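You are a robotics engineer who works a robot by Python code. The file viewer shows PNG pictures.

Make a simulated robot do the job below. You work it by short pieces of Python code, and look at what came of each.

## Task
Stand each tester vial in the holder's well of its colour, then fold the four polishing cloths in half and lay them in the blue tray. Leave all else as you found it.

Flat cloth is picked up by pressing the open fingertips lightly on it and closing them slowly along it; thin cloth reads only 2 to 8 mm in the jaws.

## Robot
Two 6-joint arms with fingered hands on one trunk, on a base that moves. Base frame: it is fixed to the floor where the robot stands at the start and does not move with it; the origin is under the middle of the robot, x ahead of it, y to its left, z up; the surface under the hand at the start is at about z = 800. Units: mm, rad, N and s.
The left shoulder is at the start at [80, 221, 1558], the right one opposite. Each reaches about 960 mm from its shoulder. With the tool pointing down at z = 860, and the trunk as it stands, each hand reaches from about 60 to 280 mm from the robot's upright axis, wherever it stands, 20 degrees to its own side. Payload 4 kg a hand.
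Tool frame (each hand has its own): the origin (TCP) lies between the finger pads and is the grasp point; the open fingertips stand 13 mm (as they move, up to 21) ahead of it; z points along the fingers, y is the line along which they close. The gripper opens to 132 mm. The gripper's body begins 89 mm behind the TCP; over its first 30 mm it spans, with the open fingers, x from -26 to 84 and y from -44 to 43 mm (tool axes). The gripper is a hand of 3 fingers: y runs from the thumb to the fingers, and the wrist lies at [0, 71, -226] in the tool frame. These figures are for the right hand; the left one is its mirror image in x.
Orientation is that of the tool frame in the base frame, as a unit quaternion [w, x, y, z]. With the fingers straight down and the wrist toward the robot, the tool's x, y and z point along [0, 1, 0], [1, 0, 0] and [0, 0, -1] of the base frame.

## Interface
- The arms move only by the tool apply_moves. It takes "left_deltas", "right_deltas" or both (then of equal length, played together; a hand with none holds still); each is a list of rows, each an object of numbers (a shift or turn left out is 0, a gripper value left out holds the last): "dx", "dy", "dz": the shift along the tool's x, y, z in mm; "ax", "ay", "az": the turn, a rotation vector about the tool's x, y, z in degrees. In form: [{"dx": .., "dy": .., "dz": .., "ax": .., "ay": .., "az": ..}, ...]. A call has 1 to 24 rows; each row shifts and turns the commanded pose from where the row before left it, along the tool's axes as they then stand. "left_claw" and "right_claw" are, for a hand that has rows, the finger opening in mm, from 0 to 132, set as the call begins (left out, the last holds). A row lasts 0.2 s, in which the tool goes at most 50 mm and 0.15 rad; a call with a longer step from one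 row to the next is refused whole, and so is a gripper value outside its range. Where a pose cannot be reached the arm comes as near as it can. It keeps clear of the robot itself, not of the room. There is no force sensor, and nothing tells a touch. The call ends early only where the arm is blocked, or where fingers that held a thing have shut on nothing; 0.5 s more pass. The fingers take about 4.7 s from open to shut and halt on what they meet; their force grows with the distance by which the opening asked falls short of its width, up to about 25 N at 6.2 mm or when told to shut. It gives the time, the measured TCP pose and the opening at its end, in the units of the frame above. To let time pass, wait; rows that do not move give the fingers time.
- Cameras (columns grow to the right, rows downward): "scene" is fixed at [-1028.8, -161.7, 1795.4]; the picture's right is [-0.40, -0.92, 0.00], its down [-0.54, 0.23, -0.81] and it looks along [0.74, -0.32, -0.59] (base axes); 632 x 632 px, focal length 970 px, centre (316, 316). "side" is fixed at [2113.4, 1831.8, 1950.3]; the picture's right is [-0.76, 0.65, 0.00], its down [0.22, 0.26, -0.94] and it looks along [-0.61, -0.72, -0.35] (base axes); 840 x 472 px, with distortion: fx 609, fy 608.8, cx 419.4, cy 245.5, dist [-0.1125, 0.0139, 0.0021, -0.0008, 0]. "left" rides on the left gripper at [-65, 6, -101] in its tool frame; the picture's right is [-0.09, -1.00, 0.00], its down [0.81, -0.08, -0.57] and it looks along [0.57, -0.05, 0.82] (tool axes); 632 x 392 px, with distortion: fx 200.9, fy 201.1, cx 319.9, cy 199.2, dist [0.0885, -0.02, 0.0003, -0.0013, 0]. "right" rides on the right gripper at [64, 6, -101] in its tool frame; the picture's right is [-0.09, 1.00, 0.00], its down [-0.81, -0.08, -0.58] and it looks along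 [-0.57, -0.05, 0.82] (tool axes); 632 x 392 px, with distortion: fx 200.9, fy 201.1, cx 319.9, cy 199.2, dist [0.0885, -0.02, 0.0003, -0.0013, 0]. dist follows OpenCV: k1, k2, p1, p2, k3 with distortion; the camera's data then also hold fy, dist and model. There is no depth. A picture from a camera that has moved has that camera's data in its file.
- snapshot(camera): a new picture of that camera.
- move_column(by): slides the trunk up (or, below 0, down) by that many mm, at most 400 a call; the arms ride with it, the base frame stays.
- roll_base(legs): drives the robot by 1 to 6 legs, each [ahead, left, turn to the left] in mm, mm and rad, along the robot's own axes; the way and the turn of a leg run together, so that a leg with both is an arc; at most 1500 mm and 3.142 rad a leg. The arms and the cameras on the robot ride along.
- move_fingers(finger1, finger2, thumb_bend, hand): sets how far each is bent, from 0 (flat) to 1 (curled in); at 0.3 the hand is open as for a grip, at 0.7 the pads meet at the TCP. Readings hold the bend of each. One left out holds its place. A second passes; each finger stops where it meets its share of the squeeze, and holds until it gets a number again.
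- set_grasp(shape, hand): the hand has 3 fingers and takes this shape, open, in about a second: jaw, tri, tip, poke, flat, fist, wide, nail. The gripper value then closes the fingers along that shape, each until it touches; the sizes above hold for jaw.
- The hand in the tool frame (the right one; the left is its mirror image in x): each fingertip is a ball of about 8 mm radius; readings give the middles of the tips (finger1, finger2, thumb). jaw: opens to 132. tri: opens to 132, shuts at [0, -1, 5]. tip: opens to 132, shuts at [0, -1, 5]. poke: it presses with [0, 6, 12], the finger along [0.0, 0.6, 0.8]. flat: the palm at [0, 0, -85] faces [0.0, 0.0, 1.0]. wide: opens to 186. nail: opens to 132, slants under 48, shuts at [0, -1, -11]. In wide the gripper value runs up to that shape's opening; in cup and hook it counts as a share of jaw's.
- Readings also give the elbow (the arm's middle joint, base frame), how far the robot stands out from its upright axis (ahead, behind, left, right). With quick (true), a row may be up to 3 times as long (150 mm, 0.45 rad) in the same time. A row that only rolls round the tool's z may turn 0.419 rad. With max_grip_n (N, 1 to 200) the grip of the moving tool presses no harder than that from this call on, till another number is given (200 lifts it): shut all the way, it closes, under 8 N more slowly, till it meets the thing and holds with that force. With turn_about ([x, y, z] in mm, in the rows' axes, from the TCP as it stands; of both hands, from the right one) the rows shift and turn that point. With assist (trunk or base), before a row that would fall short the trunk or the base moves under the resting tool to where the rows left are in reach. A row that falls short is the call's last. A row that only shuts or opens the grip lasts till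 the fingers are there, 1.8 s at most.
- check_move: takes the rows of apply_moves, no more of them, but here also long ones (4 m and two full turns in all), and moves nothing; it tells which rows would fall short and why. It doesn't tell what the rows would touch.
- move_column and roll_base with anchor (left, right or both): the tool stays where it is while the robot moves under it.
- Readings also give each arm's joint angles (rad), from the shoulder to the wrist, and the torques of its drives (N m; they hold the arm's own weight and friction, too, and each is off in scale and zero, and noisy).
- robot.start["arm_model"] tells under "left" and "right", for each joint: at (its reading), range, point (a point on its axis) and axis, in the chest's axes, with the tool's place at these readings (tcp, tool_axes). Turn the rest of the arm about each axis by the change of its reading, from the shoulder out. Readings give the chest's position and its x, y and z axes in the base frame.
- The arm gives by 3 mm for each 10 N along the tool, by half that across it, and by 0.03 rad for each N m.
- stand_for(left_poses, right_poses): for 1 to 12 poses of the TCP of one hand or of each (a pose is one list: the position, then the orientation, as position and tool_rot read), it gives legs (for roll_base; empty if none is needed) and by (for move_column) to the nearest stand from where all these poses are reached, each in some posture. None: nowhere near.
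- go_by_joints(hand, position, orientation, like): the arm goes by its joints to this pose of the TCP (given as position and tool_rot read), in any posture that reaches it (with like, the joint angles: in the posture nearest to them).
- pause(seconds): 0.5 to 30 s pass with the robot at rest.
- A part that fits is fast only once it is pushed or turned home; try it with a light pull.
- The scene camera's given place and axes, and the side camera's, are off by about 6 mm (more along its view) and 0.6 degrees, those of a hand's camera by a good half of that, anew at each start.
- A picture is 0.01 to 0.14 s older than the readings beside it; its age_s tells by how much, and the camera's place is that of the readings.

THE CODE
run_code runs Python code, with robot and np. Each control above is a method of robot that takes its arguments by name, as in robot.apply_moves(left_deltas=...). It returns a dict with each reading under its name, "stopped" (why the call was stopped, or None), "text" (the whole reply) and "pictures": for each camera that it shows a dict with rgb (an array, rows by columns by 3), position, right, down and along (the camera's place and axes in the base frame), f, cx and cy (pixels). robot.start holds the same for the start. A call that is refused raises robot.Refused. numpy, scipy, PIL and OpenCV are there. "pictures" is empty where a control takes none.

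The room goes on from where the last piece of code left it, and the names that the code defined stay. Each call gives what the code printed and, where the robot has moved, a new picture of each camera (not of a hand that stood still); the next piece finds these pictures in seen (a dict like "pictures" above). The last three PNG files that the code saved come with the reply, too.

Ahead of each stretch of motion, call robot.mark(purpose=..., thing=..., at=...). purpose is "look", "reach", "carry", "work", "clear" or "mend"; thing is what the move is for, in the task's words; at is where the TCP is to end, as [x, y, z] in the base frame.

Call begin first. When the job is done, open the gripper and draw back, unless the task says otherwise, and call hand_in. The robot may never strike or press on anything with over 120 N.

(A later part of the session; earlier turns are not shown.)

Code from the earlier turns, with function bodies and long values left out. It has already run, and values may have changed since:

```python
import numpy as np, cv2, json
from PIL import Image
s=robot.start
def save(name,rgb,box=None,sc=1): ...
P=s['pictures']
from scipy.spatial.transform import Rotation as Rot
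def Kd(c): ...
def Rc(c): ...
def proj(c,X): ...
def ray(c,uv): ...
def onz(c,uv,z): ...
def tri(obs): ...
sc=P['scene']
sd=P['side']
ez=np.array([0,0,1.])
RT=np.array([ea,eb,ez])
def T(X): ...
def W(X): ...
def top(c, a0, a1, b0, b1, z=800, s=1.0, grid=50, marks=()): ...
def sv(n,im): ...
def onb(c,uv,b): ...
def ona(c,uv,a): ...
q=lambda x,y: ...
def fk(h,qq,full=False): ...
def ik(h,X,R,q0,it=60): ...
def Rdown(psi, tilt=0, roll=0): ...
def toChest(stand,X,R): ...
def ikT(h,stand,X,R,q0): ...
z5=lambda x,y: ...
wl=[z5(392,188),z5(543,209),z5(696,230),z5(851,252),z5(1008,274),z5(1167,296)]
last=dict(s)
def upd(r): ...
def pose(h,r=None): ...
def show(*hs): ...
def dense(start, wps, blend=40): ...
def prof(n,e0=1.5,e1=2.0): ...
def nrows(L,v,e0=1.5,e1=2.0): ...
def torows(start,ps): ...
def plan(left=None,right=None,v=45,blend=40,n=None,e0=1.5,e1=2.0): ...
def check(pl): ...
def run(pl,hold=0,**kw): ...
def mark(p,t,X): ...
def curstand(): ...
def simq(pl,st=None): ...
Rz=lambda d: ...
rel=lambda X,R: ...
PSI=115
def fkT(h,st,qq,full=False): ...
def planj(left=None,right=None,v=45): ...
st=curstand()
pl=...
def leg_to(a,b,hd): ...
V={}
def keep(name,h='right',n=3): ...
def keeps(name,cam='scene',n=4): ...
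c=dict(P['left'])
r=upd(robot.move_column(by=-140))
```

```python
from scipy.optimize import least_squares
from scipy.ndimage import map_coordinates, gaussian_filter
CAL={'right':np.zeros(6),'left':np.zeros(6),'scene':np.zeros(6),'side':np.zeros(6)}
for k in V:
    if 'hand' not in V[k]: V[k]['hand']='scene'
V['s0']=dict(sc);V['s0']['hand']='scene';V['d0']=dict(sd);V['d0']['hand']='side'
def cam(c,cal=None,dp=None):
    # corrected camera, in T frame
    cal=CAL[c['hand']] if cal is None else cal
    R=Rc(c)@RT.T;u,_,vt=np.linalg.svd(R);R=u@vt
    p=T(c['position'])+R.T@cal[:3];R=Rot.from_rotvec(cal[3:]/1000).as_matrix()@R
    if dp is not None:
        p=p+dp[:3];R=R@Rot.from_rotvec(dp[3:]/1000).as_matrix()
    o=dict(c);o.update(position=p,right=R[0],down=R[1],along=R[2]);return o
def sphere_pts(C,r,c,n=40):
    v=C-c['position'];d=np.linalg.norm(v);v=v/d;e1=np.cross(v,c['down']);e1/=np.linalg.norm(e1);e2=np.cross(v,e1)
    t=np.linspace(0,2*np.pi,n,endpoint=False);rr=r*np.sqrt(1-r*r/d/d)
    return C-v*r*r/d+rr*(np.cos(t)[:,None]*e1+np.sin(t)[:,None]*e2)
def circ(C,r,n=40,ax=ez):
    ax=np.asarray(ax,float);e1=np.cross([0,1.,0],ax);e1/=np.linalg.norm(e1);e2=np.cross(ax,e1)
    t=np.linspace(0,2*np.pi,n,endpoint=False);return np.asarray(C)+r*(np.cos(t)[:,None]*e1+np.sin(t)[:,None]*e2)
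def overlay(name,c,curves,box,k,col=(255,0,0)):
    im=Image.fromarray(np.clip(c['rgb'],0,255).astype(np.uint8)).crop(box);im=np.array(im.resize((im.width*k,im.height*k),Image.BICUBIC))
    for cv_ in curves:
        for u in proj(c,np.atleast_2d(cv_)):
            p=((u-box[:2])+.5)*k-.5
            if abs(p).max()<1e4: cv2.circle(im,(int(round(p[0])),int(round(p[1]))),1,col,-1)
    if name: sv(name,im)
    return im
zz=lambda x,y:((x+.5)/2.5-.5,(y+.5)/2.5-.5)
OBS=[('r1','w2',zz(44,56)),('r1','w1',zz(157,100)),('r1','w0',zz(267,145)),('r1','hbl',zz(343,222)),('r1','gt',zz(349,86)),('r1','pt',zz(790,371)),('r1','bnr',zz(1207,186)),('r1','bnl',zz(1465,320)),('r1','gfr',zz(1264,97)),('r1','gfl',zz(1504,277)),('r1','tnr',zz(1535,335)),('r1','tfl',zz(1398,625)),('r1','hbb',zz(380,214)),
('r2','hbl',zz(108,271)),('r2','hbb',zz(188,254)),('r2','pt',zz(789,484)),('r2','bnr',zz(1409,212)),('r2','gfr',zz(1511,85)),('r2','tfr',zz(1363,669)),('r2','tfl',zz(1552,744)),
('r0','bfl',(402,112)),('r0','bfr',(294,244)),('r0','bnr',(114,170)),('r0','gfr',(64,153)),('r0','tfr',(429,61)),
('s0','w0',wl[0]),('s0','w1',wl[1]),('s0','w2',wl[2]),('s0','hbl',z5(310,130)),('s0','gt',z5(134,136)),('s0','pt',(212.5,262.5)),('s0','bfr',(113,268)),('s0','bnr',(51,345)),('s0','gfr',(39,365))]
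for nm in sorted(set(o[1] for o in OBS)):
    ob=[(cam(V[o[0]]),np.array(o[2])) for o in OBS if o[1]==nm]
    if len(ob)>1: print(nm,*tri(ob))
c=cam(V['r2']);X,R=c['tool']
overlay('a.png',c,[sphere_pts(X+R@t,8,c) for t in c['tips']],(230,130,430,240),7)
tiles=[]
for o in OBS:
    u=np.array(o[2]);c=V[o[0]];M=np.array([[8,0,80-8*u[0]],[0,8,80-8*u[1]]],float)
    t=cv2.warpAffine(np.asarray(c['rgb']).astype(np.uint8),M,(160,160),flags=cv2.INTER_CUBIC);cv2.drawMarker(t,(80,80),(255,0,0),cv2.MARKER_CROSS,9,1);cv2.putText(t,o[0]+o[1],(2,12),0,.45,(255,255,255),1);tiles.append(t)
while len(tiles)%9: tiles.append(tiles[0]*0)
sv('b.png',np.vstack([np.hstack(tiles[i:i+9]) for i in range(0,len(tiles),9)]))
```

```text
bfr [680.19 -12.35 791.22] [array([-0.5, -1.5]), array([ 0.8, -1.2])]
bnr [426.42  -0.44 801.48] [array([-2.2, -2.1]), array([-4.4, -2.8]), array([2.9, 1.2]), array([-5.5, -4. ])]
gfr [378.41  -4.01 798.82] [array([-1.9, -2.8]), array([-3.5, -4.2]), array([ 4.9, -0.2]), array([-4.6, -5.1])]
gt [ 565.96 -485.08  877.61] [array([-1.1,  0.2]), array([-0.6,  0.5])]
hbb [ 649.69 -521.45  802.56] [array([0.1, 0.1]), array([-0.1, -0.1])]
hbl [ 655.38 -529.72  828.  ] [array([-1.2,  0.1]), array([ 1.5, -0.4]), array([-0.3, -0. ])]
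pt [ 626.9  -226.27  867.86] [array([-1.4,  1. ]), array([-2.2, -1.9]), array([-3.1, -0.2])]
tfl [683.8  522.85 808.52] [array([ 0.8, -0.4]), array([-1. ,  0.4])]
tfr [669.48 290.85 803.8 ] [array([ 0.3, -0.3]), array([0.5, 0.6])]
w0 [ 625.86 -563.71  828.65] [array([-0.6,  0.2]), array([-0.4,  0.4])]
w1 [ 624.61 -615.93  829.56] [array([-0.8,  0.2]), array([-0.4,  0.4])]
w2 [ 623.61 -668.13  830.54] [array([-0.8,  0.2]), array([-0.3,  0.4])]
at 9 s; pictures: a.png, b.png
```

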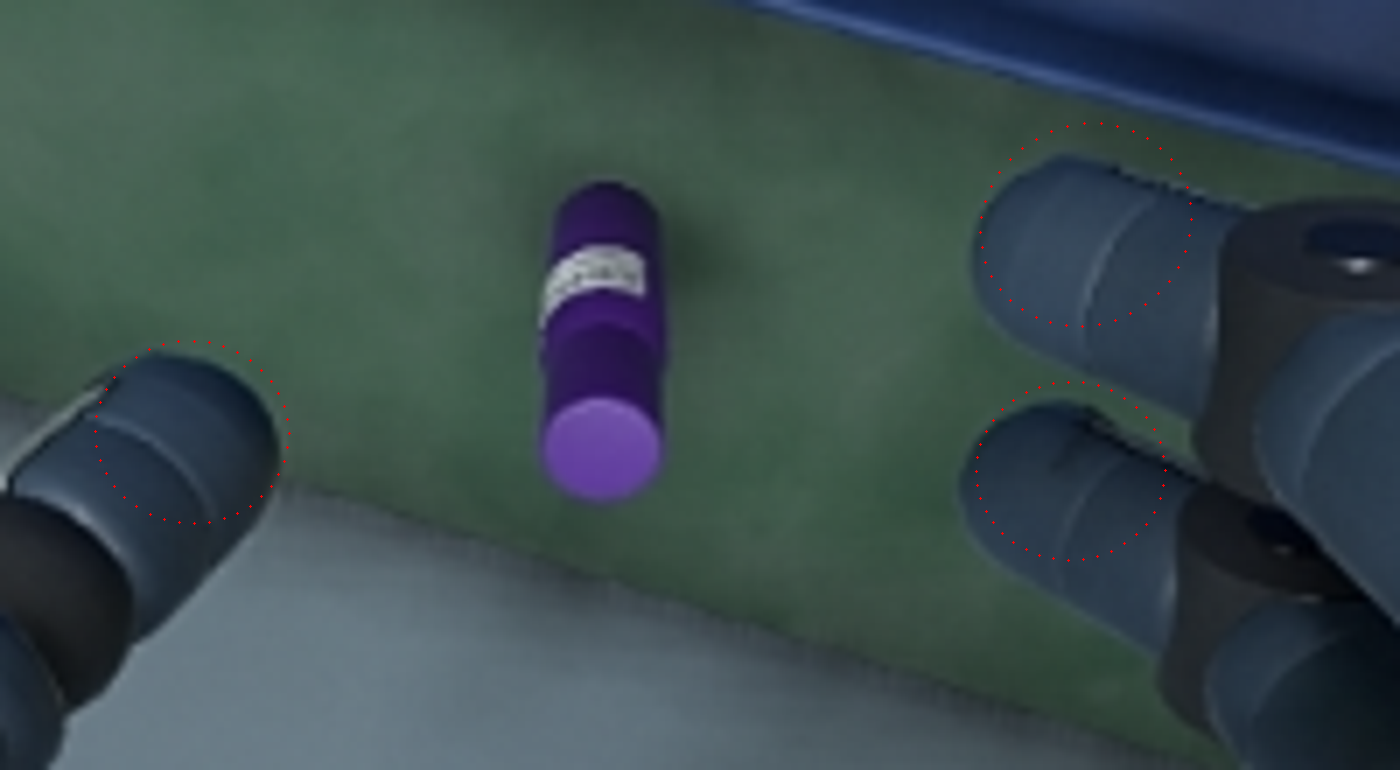

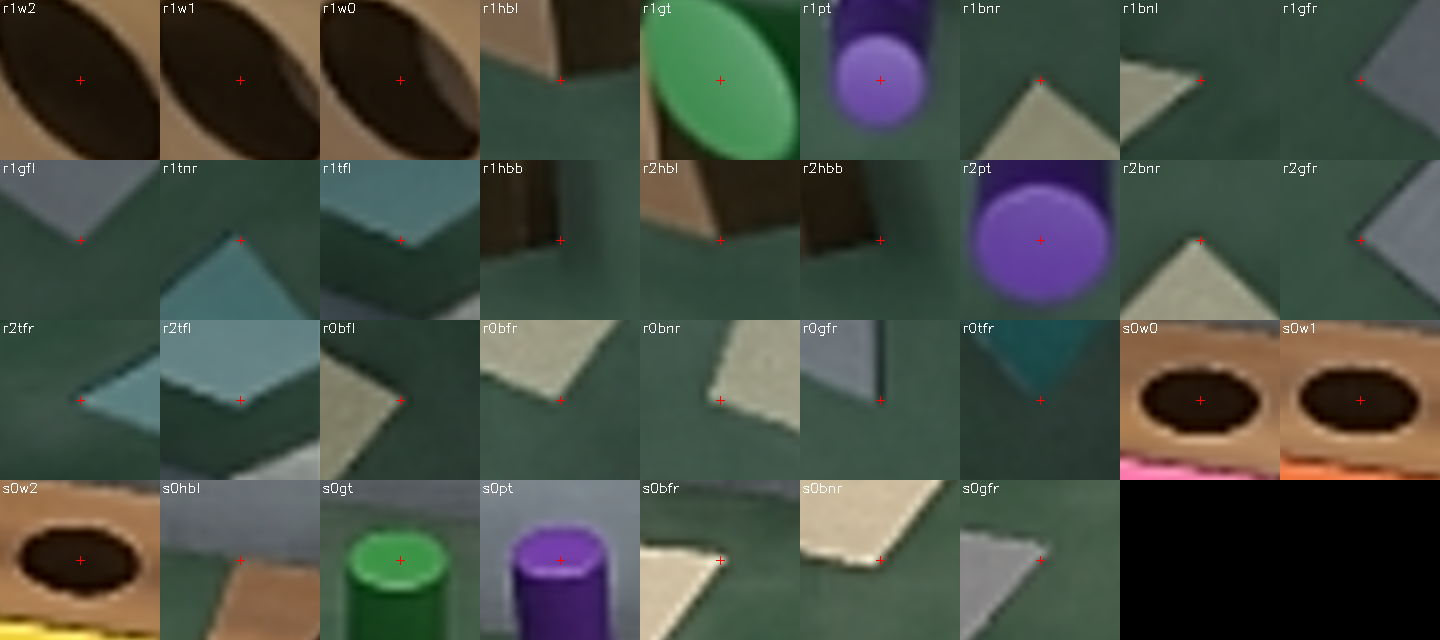

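```python
fix={('r1','tnr'):(0,-.9),('r1','tfl'):(1.2,.8),('r2','bnr'):(-.2,-.3),('r2','tfl'):(0,.5),('r0','bnr'):(-1.6,0),('r0','gfr'):(.3,.4),('r0','bfl'):(.5,0),('s0','pt'):(0,-1.2),('s0','bfr'):(.6,0),('s0','bnr'):(0,.8),('s0','gfr'):(1.3,-1.7),('r1','bnl'):(.4,0),('r2','pt'):(.1,.3),('r1','hbl'):(0,-.2),('r2','hbl'):(-.3,-.3),('r2','hbb'):(.2,0),('s0','hbl'):(-.3,0)}
OBS=[(v,n,np.array(u)+fix.get((v,n),(0,0))) for v,n,u in OBS]
z7=lambda x,y:np.array((230+(x+.5)/7-.5,130+(y+.5)/7-.5))
TIP=[('r2',0,z7(1076,250)),('r2',1,z7(1052,490)),('r2',2,z7(188,445))]
ZT=800.
def BA(OBS,TIP,hands=('right','scene'),verbose=True,extra=None):
    global ZT
    names=sorted(set(o[1] for o in OBS if sum(p[1]==o[1] for p in OBS)>1));ob=[o for o in OBS if o[1] in names]
    vs=sorted(set(o[0] for o in ob if V[o[0]]['hand'] in('right','left')))
    X0=np.array([tri([(cam(V[o[0]]),np.array(o[2])) for o in ob if o[1]==n])[0] for n in names])
    def un(p):
        cal={h:p[6*i:6*i+6] for i,h in enumerate(hands)};k=6*len(hands)
        dp={v:p[k+6*i:k+6*i+6] for i,v in enumerate(vs)};k+=6*len(vs)
        return cal,dp,p[k],dict(zip(names,p[k+1:].reshape(-1,3)))
    def res(p):
        cal,dp,zt,X=un(p);cs={v:cam(V[v],cal[V[v]['hand']],dp.get(v)) for v in set(o[0] for o in ob)}
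        r=[(proj(cs[v],X[n])-u)/.35 for v,n,u in ob]
        for v,i,u in TIP:
            c=cam(V[v],cal[V[v]['hand']]);r.append((proj(c,c['tool'][0]+c['tool'][1]@c['tips'][i])-u)/1.0)
        for h in hands: r.append(cal[h]/([2.5]*3+[5]*3 if h in('right','left') else [6,6,10,9,9,9]))
        for v in vs: r.append(dp[v]/([1]*3+[2]*3))
        r.append([(zt-800)/4])
        for n in names:
            if n[0] in 'bgtr' and n[1] in 'nf': r.append([(X[n][2]-zt-1.5)/1])
        if 'hbb' in X: r.append([(X['hbb'][2]-zt)/.5]);r.append((X['hbb']-X['hbl'])[:2]/.5)
        top_=[X[n][2] for n in names if n[0]=='w' or n in('hbl','hbr','hfl','hfr')];r.append((np.array(top_)-np.mean(top_))/.2)
        top_=[X[n][2] for n in names if len(n)==2 and n[1]=='t'];r.append((np.array(top_)-np.mean(top_))/.2)
        return np.concatenate([np.ravel(x) for x in r])
    p0=np.r_[np.concatenate([CAL[h] for h in hands]),np.zeros(6*len(vs)),ZT,X0.ravel()]
    so=least_squares(res,p0,loss='soft_l1',f_scale=1.5);cal,dp,zt,X=un(so.x)
    CAL.update(cal);ZT=zt;cov=np.linalg.inv(so.jac.T@so.jac);sg=un(np.sqrt(np.diag(cov)))
    if verbose:
        print('cal',cal,'\nsig',sg[0],'\nzt',zt,sg[2]);print('dp',dp)
        for n in names: print(n,X[n],sg[3][n],[(o[0],np.round(so.fun[2*i:2*i+2]*.35,1).tolist()) for i,o in enumerate(ob) if o[1]==n])
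        print('tips',so.fun[2*len(ob):2*len(ob)+2*len(TIP)])
    return X,dp
PX,DP=BA(OBS,TIP)
```

```text
cal {'right': array([ 0.5 , -1.41, -0.36, -0.75, -1.94,  2.04]), 'scene': array([ 0.13,  1.8 , -6.29, -4.95,  6.38, -8.9 ])} 
sig {'right': array([0.5 , 0.51, 1.05, 2.96, 2.1 , 3.01]), 'scene': array([5.25, 4.81, 5.76, 3.03, 3.16, 2.34])} 
zt 801.7459855868221 1.4287966088979784
dp {'r0': array([-0.  , -0.22, -0.55, -0.12,  0.01, -0.11]), 'r1': array([-0.21,  0.02,  0.15, -0.34,  0.64, -0.72]), 'r2': array([ 0.29,  0.22,  0.26,  0.15, -0.55,  0.74])}
bfr [677.8  -0.9 802.2] [1.26 1.19 1.55] [('r0', [-0.1, -0.0]), ('s0', [-0.0, -0.3])]
bnr [425.1    3.45 804.18] [1.1  1.26 1.35] [('r1', [0.1, -0.1]), ('r2', [-0.1, -0.2]), ('r0', [0.3, 0.2]), ('s0', [-0.4, 0.0])]
gfr [378.92  -1.16 803.01] [1.19 1.35 1.34] [('r1', [-0.2, 0.4]), ('r2', [0.1, -0.1]), ('r0', [-0.1, -0.1]), ('s0', [0.3, 0.1])]
gt [ 562.03 -476.98  887.27] [1.48 1.44 1.46] [('r1', [0.0, -0.0]), ('s0', [0.0, -0.1])]
hbb [ 648.82 -520.83  801.85] [1.75 1.62 1.48] [('r1', [0.1, 0.1]), ('r2', [0.0, -0.0])]
hbl [ 648.92 -520.62  837.55] [1.72 1.59 1.48] [('r1', [-0.1, -0.2]), ('r2', [0.0, 0.1]), ('s0', [0.1, 0.1])]
pt [ 615.02 -226.19  887.31] [1.13 0.88 1.47] [('r1', [-0.0, 0.0]), ('r2', [-0.0, 0.1]), ('s0', [0.0, 0.2])]
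tfl [683.66 538.93 803.45] [2.45 4.4  1.75] [('r1', [0.3, -0.2]), ('r2', [-0.3, 0.1])]
tfr [668.08 292.54 803.06] [1.41 1.45 1.62] [('r2', [-0.0, 0.1]), ('r0', [-0.0, -0.0])]
w0 [ 621.26 -554.93  837.55] [1.81 1.71 1.5 ] [('r1', [0.1, -0.0]), ('s0', [0.1, 0.0])]
w1 [ 620.59 -606.75  837.53] [1.93 1.89 1.5 ] [('r1', [-0.0, 0.0]), ('s0', [-0.1, -0.0])]
w2 [ 620.13 -658.77  837.51] [2.07 2.09 1.5 ] [('r1', [-0.1, 0.0]), ('s0', [-0.1, -0.0])]
tips [-0.51 -0.51  0.87 -0.23 -0.22  0.5 ]
at 9 s; pictures: none, as the robot has not moved
```

```python
RG=Rdown(PSI)
pl=plan(right=[((615,-226.2,935),RG),((615,-226.2,910),RG)],v=35,blend=20);simq(pl)
mark('reach','purple tester vial',(615,-226.2,878))
r=run(pl,right_claw=44);show('right')
keep('r3');c=cam(V['r3']);X,R=c['tool'];print(c['tips'])
overlay('a.png',c,[sphere_pts(X+R@t,8,c) for t in c['tips']]+[circ(PX['pt'],10.5),circ([*PX['pt'][:2],ZT],12)],(250,90,390,230),7)
```

```text
right 5 rows maxerr 0.1 min [-0.37  0.35  0.    1.33 -0.74 -1.89 -1.92] max [-0.36  0.46  0.    1.69 -0.7  -1.71 -1.74] end [-0.36  0.45  0.    1.33 -0.7  -1.71 -1.74]
right T [ 615.31 -225.69  909.4 ] y [-42.8  90.4  -0.2] z [  -0.1   -0.3 -100. ] grip 43.2 q [-0.37  0.44  0.    1.36 -0.71 -1.72 -1.75]
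t 10.8 robot [   0.02 -149.7 ] 1.8912082609151202 chest z 1419.0
[[ 12.2  29.    5.7]
 [-11.6  29.6   4.9]
 [  0.7 -31.6   4.5]]
at 11 s; pictures: scene, right, side, a.png
```

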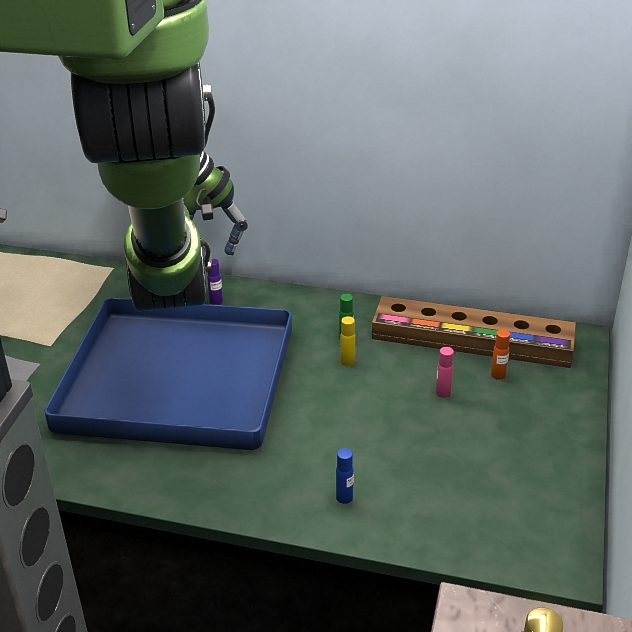

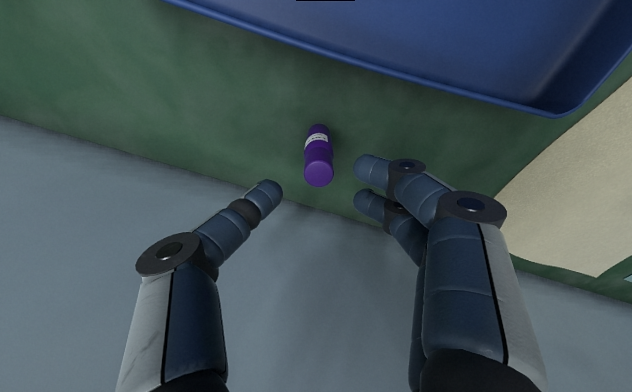

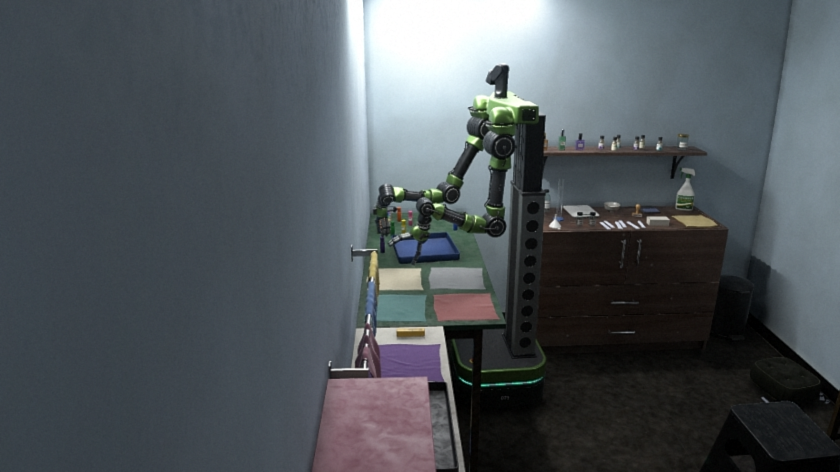

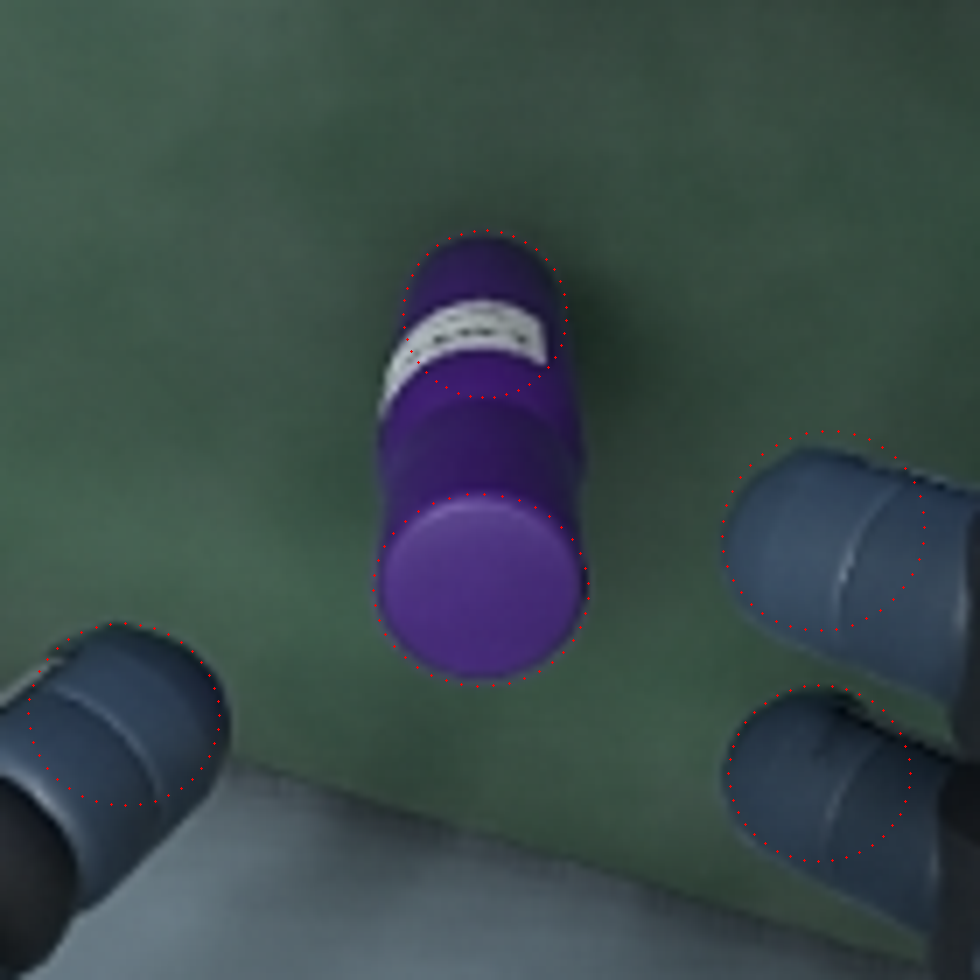

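```python
G=np.array([615,-226.2,878.])-1.5*RG[:,1]
mark('reach','purple tester vial',G)
r=run(plan(right=[(G,RG)],v=18));show('right')
keep('r4')
r=upd(robot.apply_moves(right_deltas=[{'dx':0}],right_claw=0,max_grip_n=10));show('right');print(r['text'][:1200])
keep('r5');c=cam(V['r5']);X,R=c['tool'];print(c['tips'])
ims=[]
for k in('r4','r5'):
    c=cam(V[k]);X,R=c['tool']
    ims.append(overlay(None,c,[sphere_pts(X+R@t,8,c) for t in c['tips']]+[circ(PX['pt'],10.2),circ([*PX['pt'][:2],ZT],11.6)],(270,110,370,250),7))
sv('a.png',np.hstack(ims))
```

```text
right T [ 615.97 -227.7   877.8 ] y [-42.1  90.7  -0.2] z [  -0.1   -0.3 -100. ] grip 43.2 q [-0.37  0.44  0.    1.27 -0.7  -1.65 -1.69]
t 12.0 robot [   0.02 -149.7 ] 1.8912082609151202 chest z 1419.0
right T [ 615.97 -227.7   877.8 ] y [-42.1  90.7  -0.2] z [  -0.1   -0.3 -100. ] grip 13.9 q [-0.37  0.44  0.    1.27 -0.7  -1.65 -1.69]
t 14.0 robot [   0.02 -149.7 ] 1.8912082609151202 chest z 1419.0
time_s: 14.0
left_position: [507.5, -192.8, 941.3]
left_tool_rot: [0.323, 0.783, 0.492, 0.203]
left_grip_width: 132.0
left_shape: jaw
left_bend: [0.3, 0.3, 0.3]
left_fingertips: [[-11.3, 74.3, 4.7], [11.8, 74.8, 5.3], [0.1, -75.2, 3.6]]
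left_joint angles: [0.15, -0.061, 0.0, 2.066, -0.002, -1.922, 0.021]
left_joint torques: [0.32, 7.43, 0.1, 6.81, 0.06, 0.27, 0.01]
left_elbow: [116.0, 3.0, 1042.0]
right_position: [352.0, -554.4, 877.8]
right_tool_rot: [-0.001, 0.108, 0.994, -0.001]
right_grip_width: 13.9
right_shape: jaw
right_bend: [0.65, 0.65, 0.67]
right_fingertips: [[11.9, 16.0, 5.0], [-12.1, 16.0, 4.3], [0.4, -12.0, 3.3]]
right_joint angles: [-0.367, 0.436, 0.0, 1.274, -0.703, -1.653, -1.688]
right_joint torques: [-0.48, 16.65, 0.55, 7.0, -0.51, -0.01, 0.11]
right_elbow: [32.0, -398.0, 1095.0]
right joints allow a turn about the tool's z of: [0.698, -1.222]
trunk travel left (down, up): [-671.0, 169.0]
robot x, y, heading: [-90.7, -119.1, -0.618]
stands out: [650.0, 290.0, 320.0, 310.0]
chest position: [-87.7, -124.5, 1419.0]
chest axes: [[0.8136, -0.5815, -0.0023], [0.5815, 0.8136, -0.0005], [0.0022, -0.0009, 1.0]]
[[ 11.9  16.    5. ]
 [-12.1  16.    4.3]
 [  0.4 -12.    3.3]]
at 14 s; pictures: scene, right, side, a.png
```

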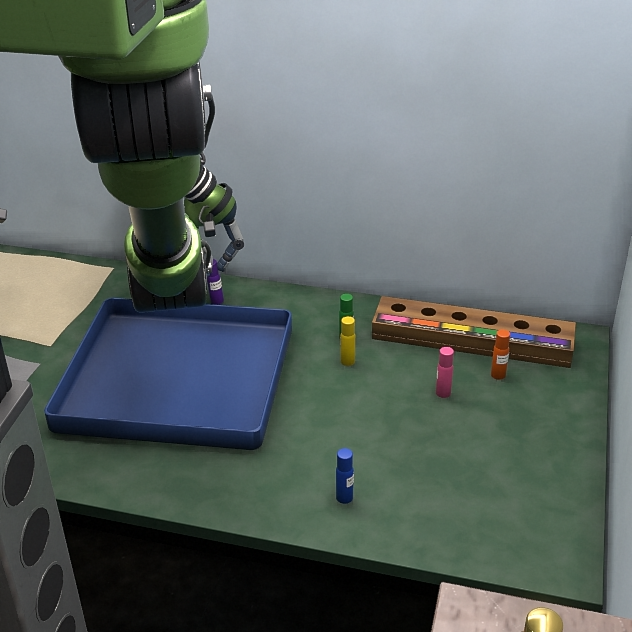

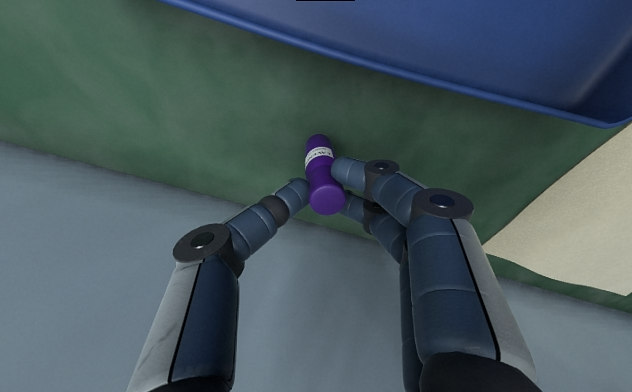

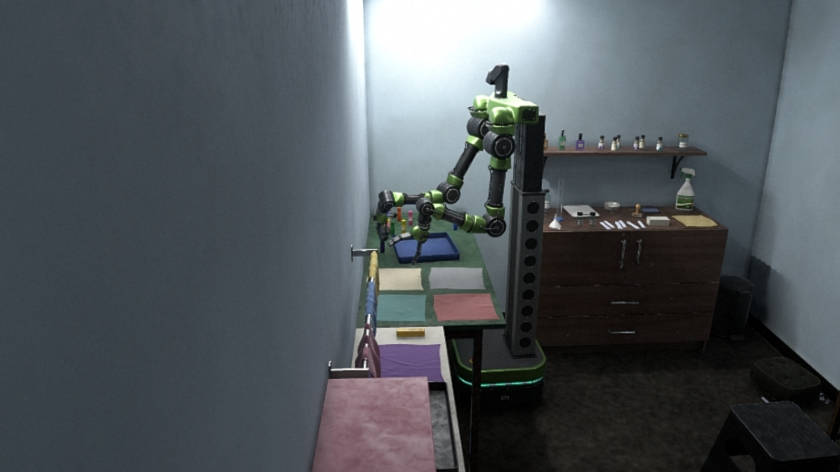

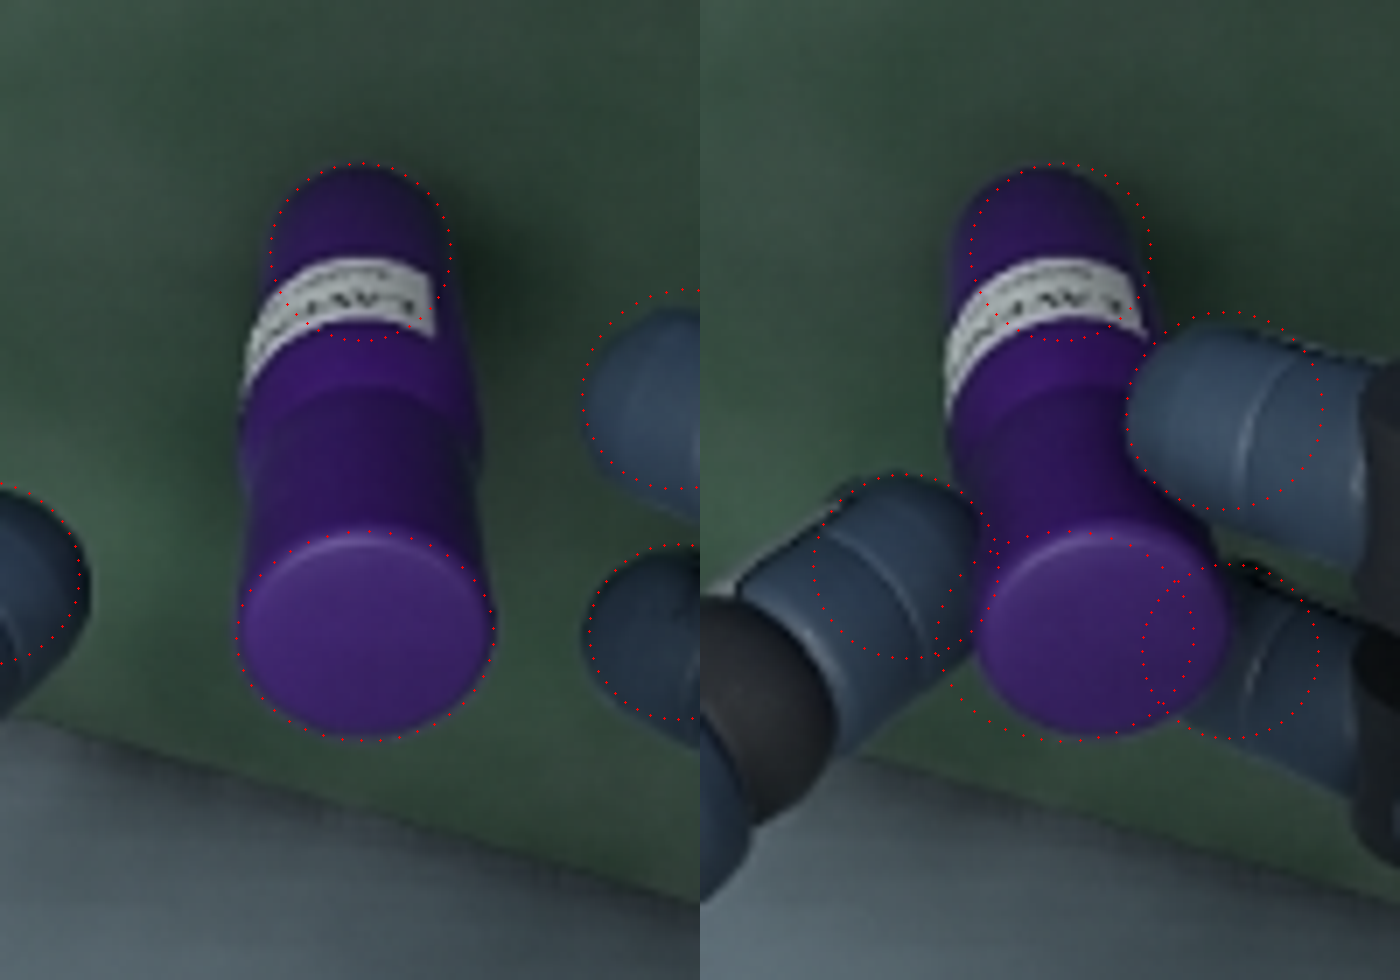

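```python
def edges(c,pts,nrm,rng=2.5,minG=3):
    # pts: pixel positions, nrm: unit normals; returns found edge pixels and weights
    im=np.asarray(c['rgb'],float);t=np.arange(-rng-1,rng+1.01,.25)
    U=pts[:,None]+t[None,:,None]*nrm[:,None];tg=np.c_[-nrm[:,1],nrm[:,0]]
    pr=0
    for o in(-.7,0,.7):
        Uo=U+o*tg[:,None];pr=pr+np.stack([map_coordinates(im[...,k],[Uo[...,1],Uo[...,0]],order=3 if False else 1,mode='nearest') for k in range(3)],-1)/3
    g=np.linalg.norm(pr[:,8:]-pr[:,:-8],axis=-1)/2*.5+np.linalg.norm(pr[:,6:-2]-pr[:,2:-6],axis=-1)*.5;tt=t[4:-4]
    i=g.argmax(1);ok=(i>0)&(i<len(tt)-1)&(g.max(1)>minG)
    w=np.maximum(g-.7*g.max(1)[:,None],0)*(np.abs(tt[None]-tt[i][:,None])<1.3);off=(w*tt).sum(1)/np.maximum(w.sum(1),1e-9)
    return pts+off[:,None]*nrm,ok
def fitcurves(model,p0,prior,rngs=(4,2.5,1.5),sig=.3):
    # model(p)-> list of (cam, pts3d, tangent3d, mask)
    p=np.array(p0,float)
    for rng in rngs:
        D=[]
        for c,X,Tg,m in model(p):
            u=proj(c,X);t=proj(c,X+.05*Tg)-u;t/=np.linalg.norm(t,axis=1)[:,None]+1e-12;n=np.c_[-t[:,1],t[:,0]]
            e,ok=edges(c,u,n,rng);D.append((e,n,ok&m))
        def res(q): return np.concatenate([(((proj(c,X)-e)*n).sum(1)/sig)[ok] for (c,X,_,_),(e,n,ok) in zip(model(q),D)]+[prior(q)])
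        so=least_squares(res,p,loss='cauchy',f_scale=1.2);p=so.x
    sg=np.sqrt(np.diag(np.linalg.pinv(so.jac.T@so.jac)))
    return p,sg,np.median(np.abs(so.fun))*sig,len(so.fun)
def unocc(c,X,hand):
    # false where a finger of the hand hides the point
    m=np.ones(len(X),bool)
    if hand is None: return m
    (P_,R_),tips=hand
    v=X-c['position'];d=np.linalg.norm(v,axis=1);v=v/d[:,None]
    for t in tips:
        for k in np.linspace(0,1.6,9):
            C=P_+R_@(t+k*np.array([0,np.sign(t[1])*22,-28]))-c['position'];al=v@C
            m&=~((np.linalg.norm(C-al[:,None]*v,axis=1)<10+2*k)&(al<d+14))
    return m
RB,RC,HV,HB=11.6,10.2,85.5,60.
def vial_curves(c,B,ax,hand=None,rb=None,rc=None,H=None,bottom=True,lo=3):
    rb=rb or RB;rc=rc or RC;H=H or HV
    ax=ax/np.linalg.norm(ax);v=c['position']-B;e1=v-ax*(v@ax);d=np.linalg.norm(e1);e1/=d;e2=np.cross(ax,e1);out=[]
    ring=lambda h,r,t:(B+h*ax+r*(np.cos(t)[:,None]*e1+np.sin(t)[:,None]*e2),-np.sin(t)[:,None]*e1+np.cos(t)[:,None]*e2)
    out.append(ring(H-.4,rc,np.linspace(1.7,2*np.pi-1.7,20)))
    if c['hand']!='scene': out.append(ring(H-.5,rc-.2,np.linspace(-1.,1.,8)))
    if bottom: out.append(ring(.4,rb,np.linspace(-1.3,1.3,20)))
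    for sgn in(1,-1):
        for r_,hs in((rb,np.linspace(lo,HB-6,16)),(rc,np.linspace(HB+16 if c['hand']!='scene' else HB+6,H-3,5))):
            t=sgn*np.arccos(r_/d);out.append((B+hs[:,None]*ax+r_*(np.cos(t)*e1+np.sin(t)*e2),np.tile(ax,(len(hs),1))))
    X=np.vstack([o[0] for o in out]);Tg=np.vstack([o[1] for o in out])
    return c,X,Tg,unocc(c,X,hand)
def well_curve(c,C,r,vial=None,hand=None,n=36):
    X=circ(C,r,n);m=unocc(c,X,hand)
    if vial is not None:
        v=X-c['position'];v/=np.linalg.norm(v,axis=1)[:,None]
        for B,ax in vial:
            for h in np.linspace(0,HV,30):
                Cc=B+h*ax-c['position'];m&=np.linalg.norm(Cc-(v@Cc)[:,None]*v,axis=1)>RB+2
    return c,X,np.cross(ez,X-C)/r,m
# vial size from the standing views
cs=[cam(V[k]) for k in('r2','r3','r4')];hd=[(c['tool'],c['tips']) for c in cs]
p,sg,e,n=fitcurves(lambda p:[vial_curves(c,np.array([p[0],p[1],p[2]]),ez,h,p[3],p[4],p[5]) for c,h in zip(cs,hd)],[615,-226.2,ZT,11.6,10.2,85.5],lambda p:np.array([(p[2]-ZT)/.5]));print('vial',p,sg,e,n)
S=cam(V['s1']);
for i in range(6):
    C=onz(S,wl[i],837.5);p,sg,e,n=fitcurves(lambda p:[well_curve(S,np.array([p[0],p[1],837.5]),p[2])],[*C[:2],12.5],lambda p:np.zeros(0),rngs=(2,1.5));print('well',i,p,sg,e)
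c1=cam(V['r1'])
for i in range(3):
    p,sg,e,n=fitcurves(lambda p:[well_curve(c1,np.array([p[0],p[1],837.5]),p[2])],[*PX['w%d'%i][:2],12.5],lambda p:np.zeros(0),rngs=(2,1.5));print('well hand',i,p,sg,e)
print('table right edge',onz(S,[(609,326),(603,604)],ZT),'back',onz(S,[(0,245),(300,285),(609,326)],ZT))
save('a.png',V['s1']['rgb'],(540,290,632,400),8)
```

```text
vial [ 614.54 -226.41  804.34   11.66    9.98   83.74] [0.21 0.08 0.62 0.06 0.04 0.35] 0.11932751238958905 258
well 0 [ 620.98 -554.68   12.43] [0.2  0.15 0.12] 0.06836194826280381
well 1 [ 620.53 -606.64   12.48] [0.21 0.15 0.12] 0.061985174126968925
well 2 [ 619.93 -658.72   12.46] [0.2  0.14 0.12] 0.058118449137201864
well 3 [ 619.15 -710.71   12.51] [0.19 0.14 0.11] 0.04479409786723417
well 4 [ 618.61 -762.81   12.47] [0.19 0.14 0.11] 0.04639328349787217
well 5 [ 617.87 -814.87   12.52] [0.2  0.14 0.12] 0.07472356516755102
well hand 0 [ 621.3  -555.29   12.78] [0.11 0.1  0.07] 0.059779934887375236
well hand 1 [ 620.66 -607.18   12.75] [0.1  0.1  0.07] 0.07446859870398236
well hand 2 [ 620.03 -659.17   12.76] [0.1  0.1  0.07] 0.04213501202128164
table right edge [[ 697.71 -910.57  801.75]
 [ 100.26 -904.65  801.75]] back [[ 704.91  251.64  801.75]
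 [ 700.81 -359.77  801.75]
 [ 697.71 -910.57  801.75]]
at 14 s; pictures: a.png
```

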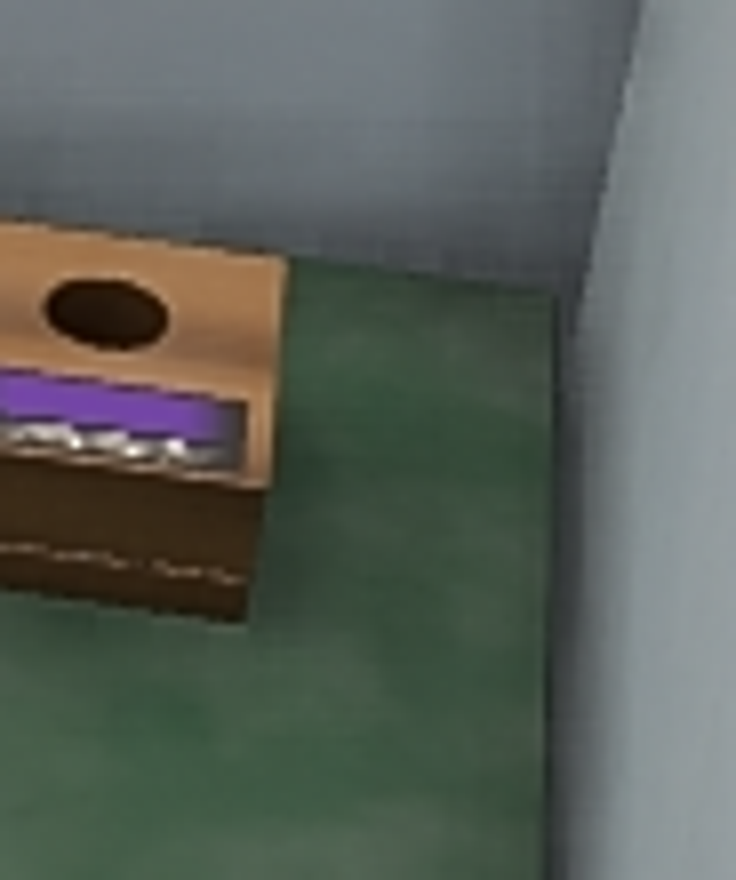

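```python
RB,RC,HV,HB=11.66,10.0,83.7,56.
WL=np.array([[621.1,-555.0],[620.6,-606.9],[619.9,-658.9],[619.2,-710.9],[618.6,-763.0],[617.9,-815.0]]);ZH=837.5
def inhand(name,B0=(0,2,73.5),t0=(0,0),sname=None,zsig=.7,pic=True):
    c=cam(V[name]);X,R=c['tool'];hd=(c['tool'],c['tips'])
    def get(p): 
        ax=np.array([p[3]/100,p[4]/100,-1.]);return p[:3],ax/np.linalg.norm(ax)
    def model(p):
        B,ax=get(p);return [vial_curves(c,X+R@B,R@ax,hd)]
    p,sg,e,n=fitcurves(model,[*B0,*t0],lambda p:np.array([(p[2]-B0[2])/zsig]),rngs=(6,4,2.5,1.5))
    print('in hand: bottom',p[:3],'lean%',p[3:],'sig',sg,'res %.2f'%e,n)
    return get(p)+(p,)
Bt,At,pv=inhand('r5',(0,0,73.6),(0,5))
def upright(At,Rn=None):
    Rn=RG if Rn is None else Rn;a=Rn@At;rv=np.cross(a,ez);return Rot.from_rotvec(rv/np.linalg.norm(rv)*np.arcsin(np.linalg.norm(rv))).as_matrix()@Rn
Ru=upright(At);H=np.array([*WL[5],ZH+12])-Ru@Bt;print(H,Ru[:,2])
X,R=pose('right')
pl=plan(right=[(X+[0,0,85],R),(H+[0,0,40],Ru),(H,Ru)],v=45,blend=[45,25,0],e0=2.5,e1=3);simq(pl)
mark('carry','purple tester vial',H)
r=run(pl);show('right')
keep('r6');keeps('s6')
Bt,At,pv=inhand('r6',Bt,pv[3:])
c=cam(V['r6']);X,R=c['tool'];S=cam(V['s6'])
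a_=overlay(None,c,[vial_curves(c,X+R@Bt,R@At)[1]]+[circ([*w,ZH],12.8) for w in WL],(260,90,400,230),7)
b_=overlay(None,S,[vial_curves(S,X+R@Bt,R@At)[1]]+[circ([*w,ZH],12.8) for w in WL],(510,250,608,348),10)
sv('a.png',np.hstack([a_,b_]))
```

```text
in hand: bottom [ 1.02 -0.44 72.12] lean% [0.67 6.52] sig [0.16 0.1  0.48 0.32 0.17] res 0.18 64
[ 621.06 -818.22  921.49] [-0.03  0.06 -1.  ]
right 19 rows maxerr 0.3 min [-0.36  0.39  0.    0.67 -0.72 -1.79 -2.6 ] max [ 0.69  0.86  0.    1.59 -0.32 -0.98 -1.71] end [ 0.69  0.86  0.    0.67 -0.34 -0.98 -2.56]
right T [ 619.27 -817.53  918.6 ] y [-42.4  90.3   6.6] z [ -2.9   6.  -99.8] grip 14.5 q [ 0.69  0.81  0.    0.76 -0.32 -1.01 -2.58]
t 19.1 robot [   0.02 -149.7 ] 1.8912082609151202 chest z 1419.0
in hand: bottom [ 6.68 -1.15 70.26] lean% [-4.69  5.61] sig [0.14 0.11 0.42 0.31 0.17] res 0.20 57
Traceback (most recent call last):
  File "code15", line 23, in <module>
    c=cam(V['r6']);X,R=c['tool'];S=cam(V['s6'])
                                   ~~~^^^^^^^^^
  File "code10", line 10, in cam
    cal=CAL[c['hand']] if cal is None else cal
            ~^^^^^^^^
KeyError: 'hand'
at 19 s; pictures: scene, right, side
```

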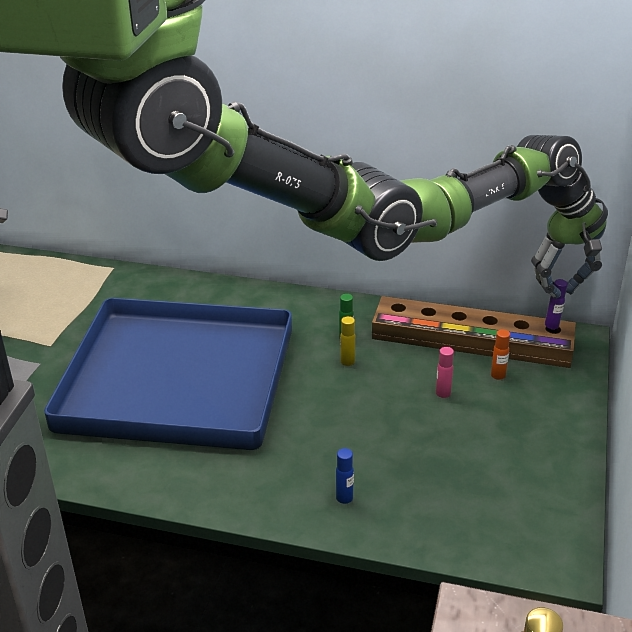

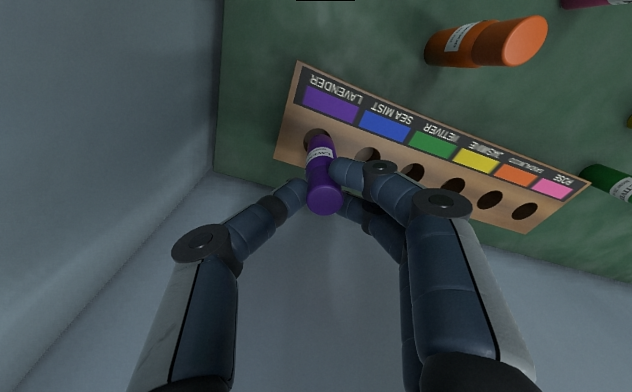

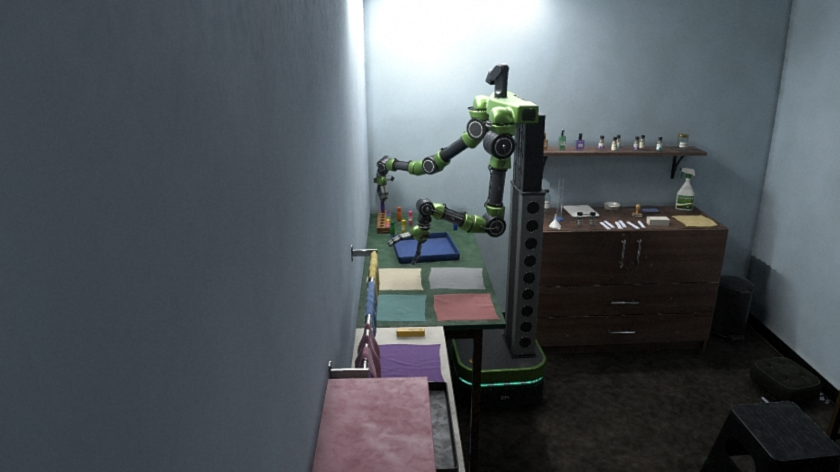

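```python
V['s6']['hand']='scene'
def keeps(name,cm='scene',n=4):
    cs=[robot.snapshot(camera=cm) for i in range(n)]
    c=dict(cs[0]['pictures'][cm]);c['rgb']=np.mean([x['pictures'][cm]['rgb'] for x in cs],0);c['hand']=cm;V[name]=c;return c
c=cam(V['r6']);X,R=c['tool'];S=cam(V['s6'])
a_=overlay(None,c,[vial_curves(c,X+R@Bt,R@At)[1]]+[circ([*w,ZH],12.8) for w in WL],(260,90,400,230),7)
b_=overlay(None,S,[vial_curves(S,X+R@Bt,R@At)[1]]+[circ([*w,ZH],12.8) for w in WL],(510,250,608,348),10)
sv('a.png',np.hstack([a_,b_]))
save('b.png',V['r6']['rgb'],(260,40,620,260),4)
print(c['tips'])
```

```text
[[ 11.8  14.9   4. ]
 [-12.4  15.    4.2]
 [ -0.6 -13.1   3.9]]
at 19 s; pictures: a.png, b.png
```

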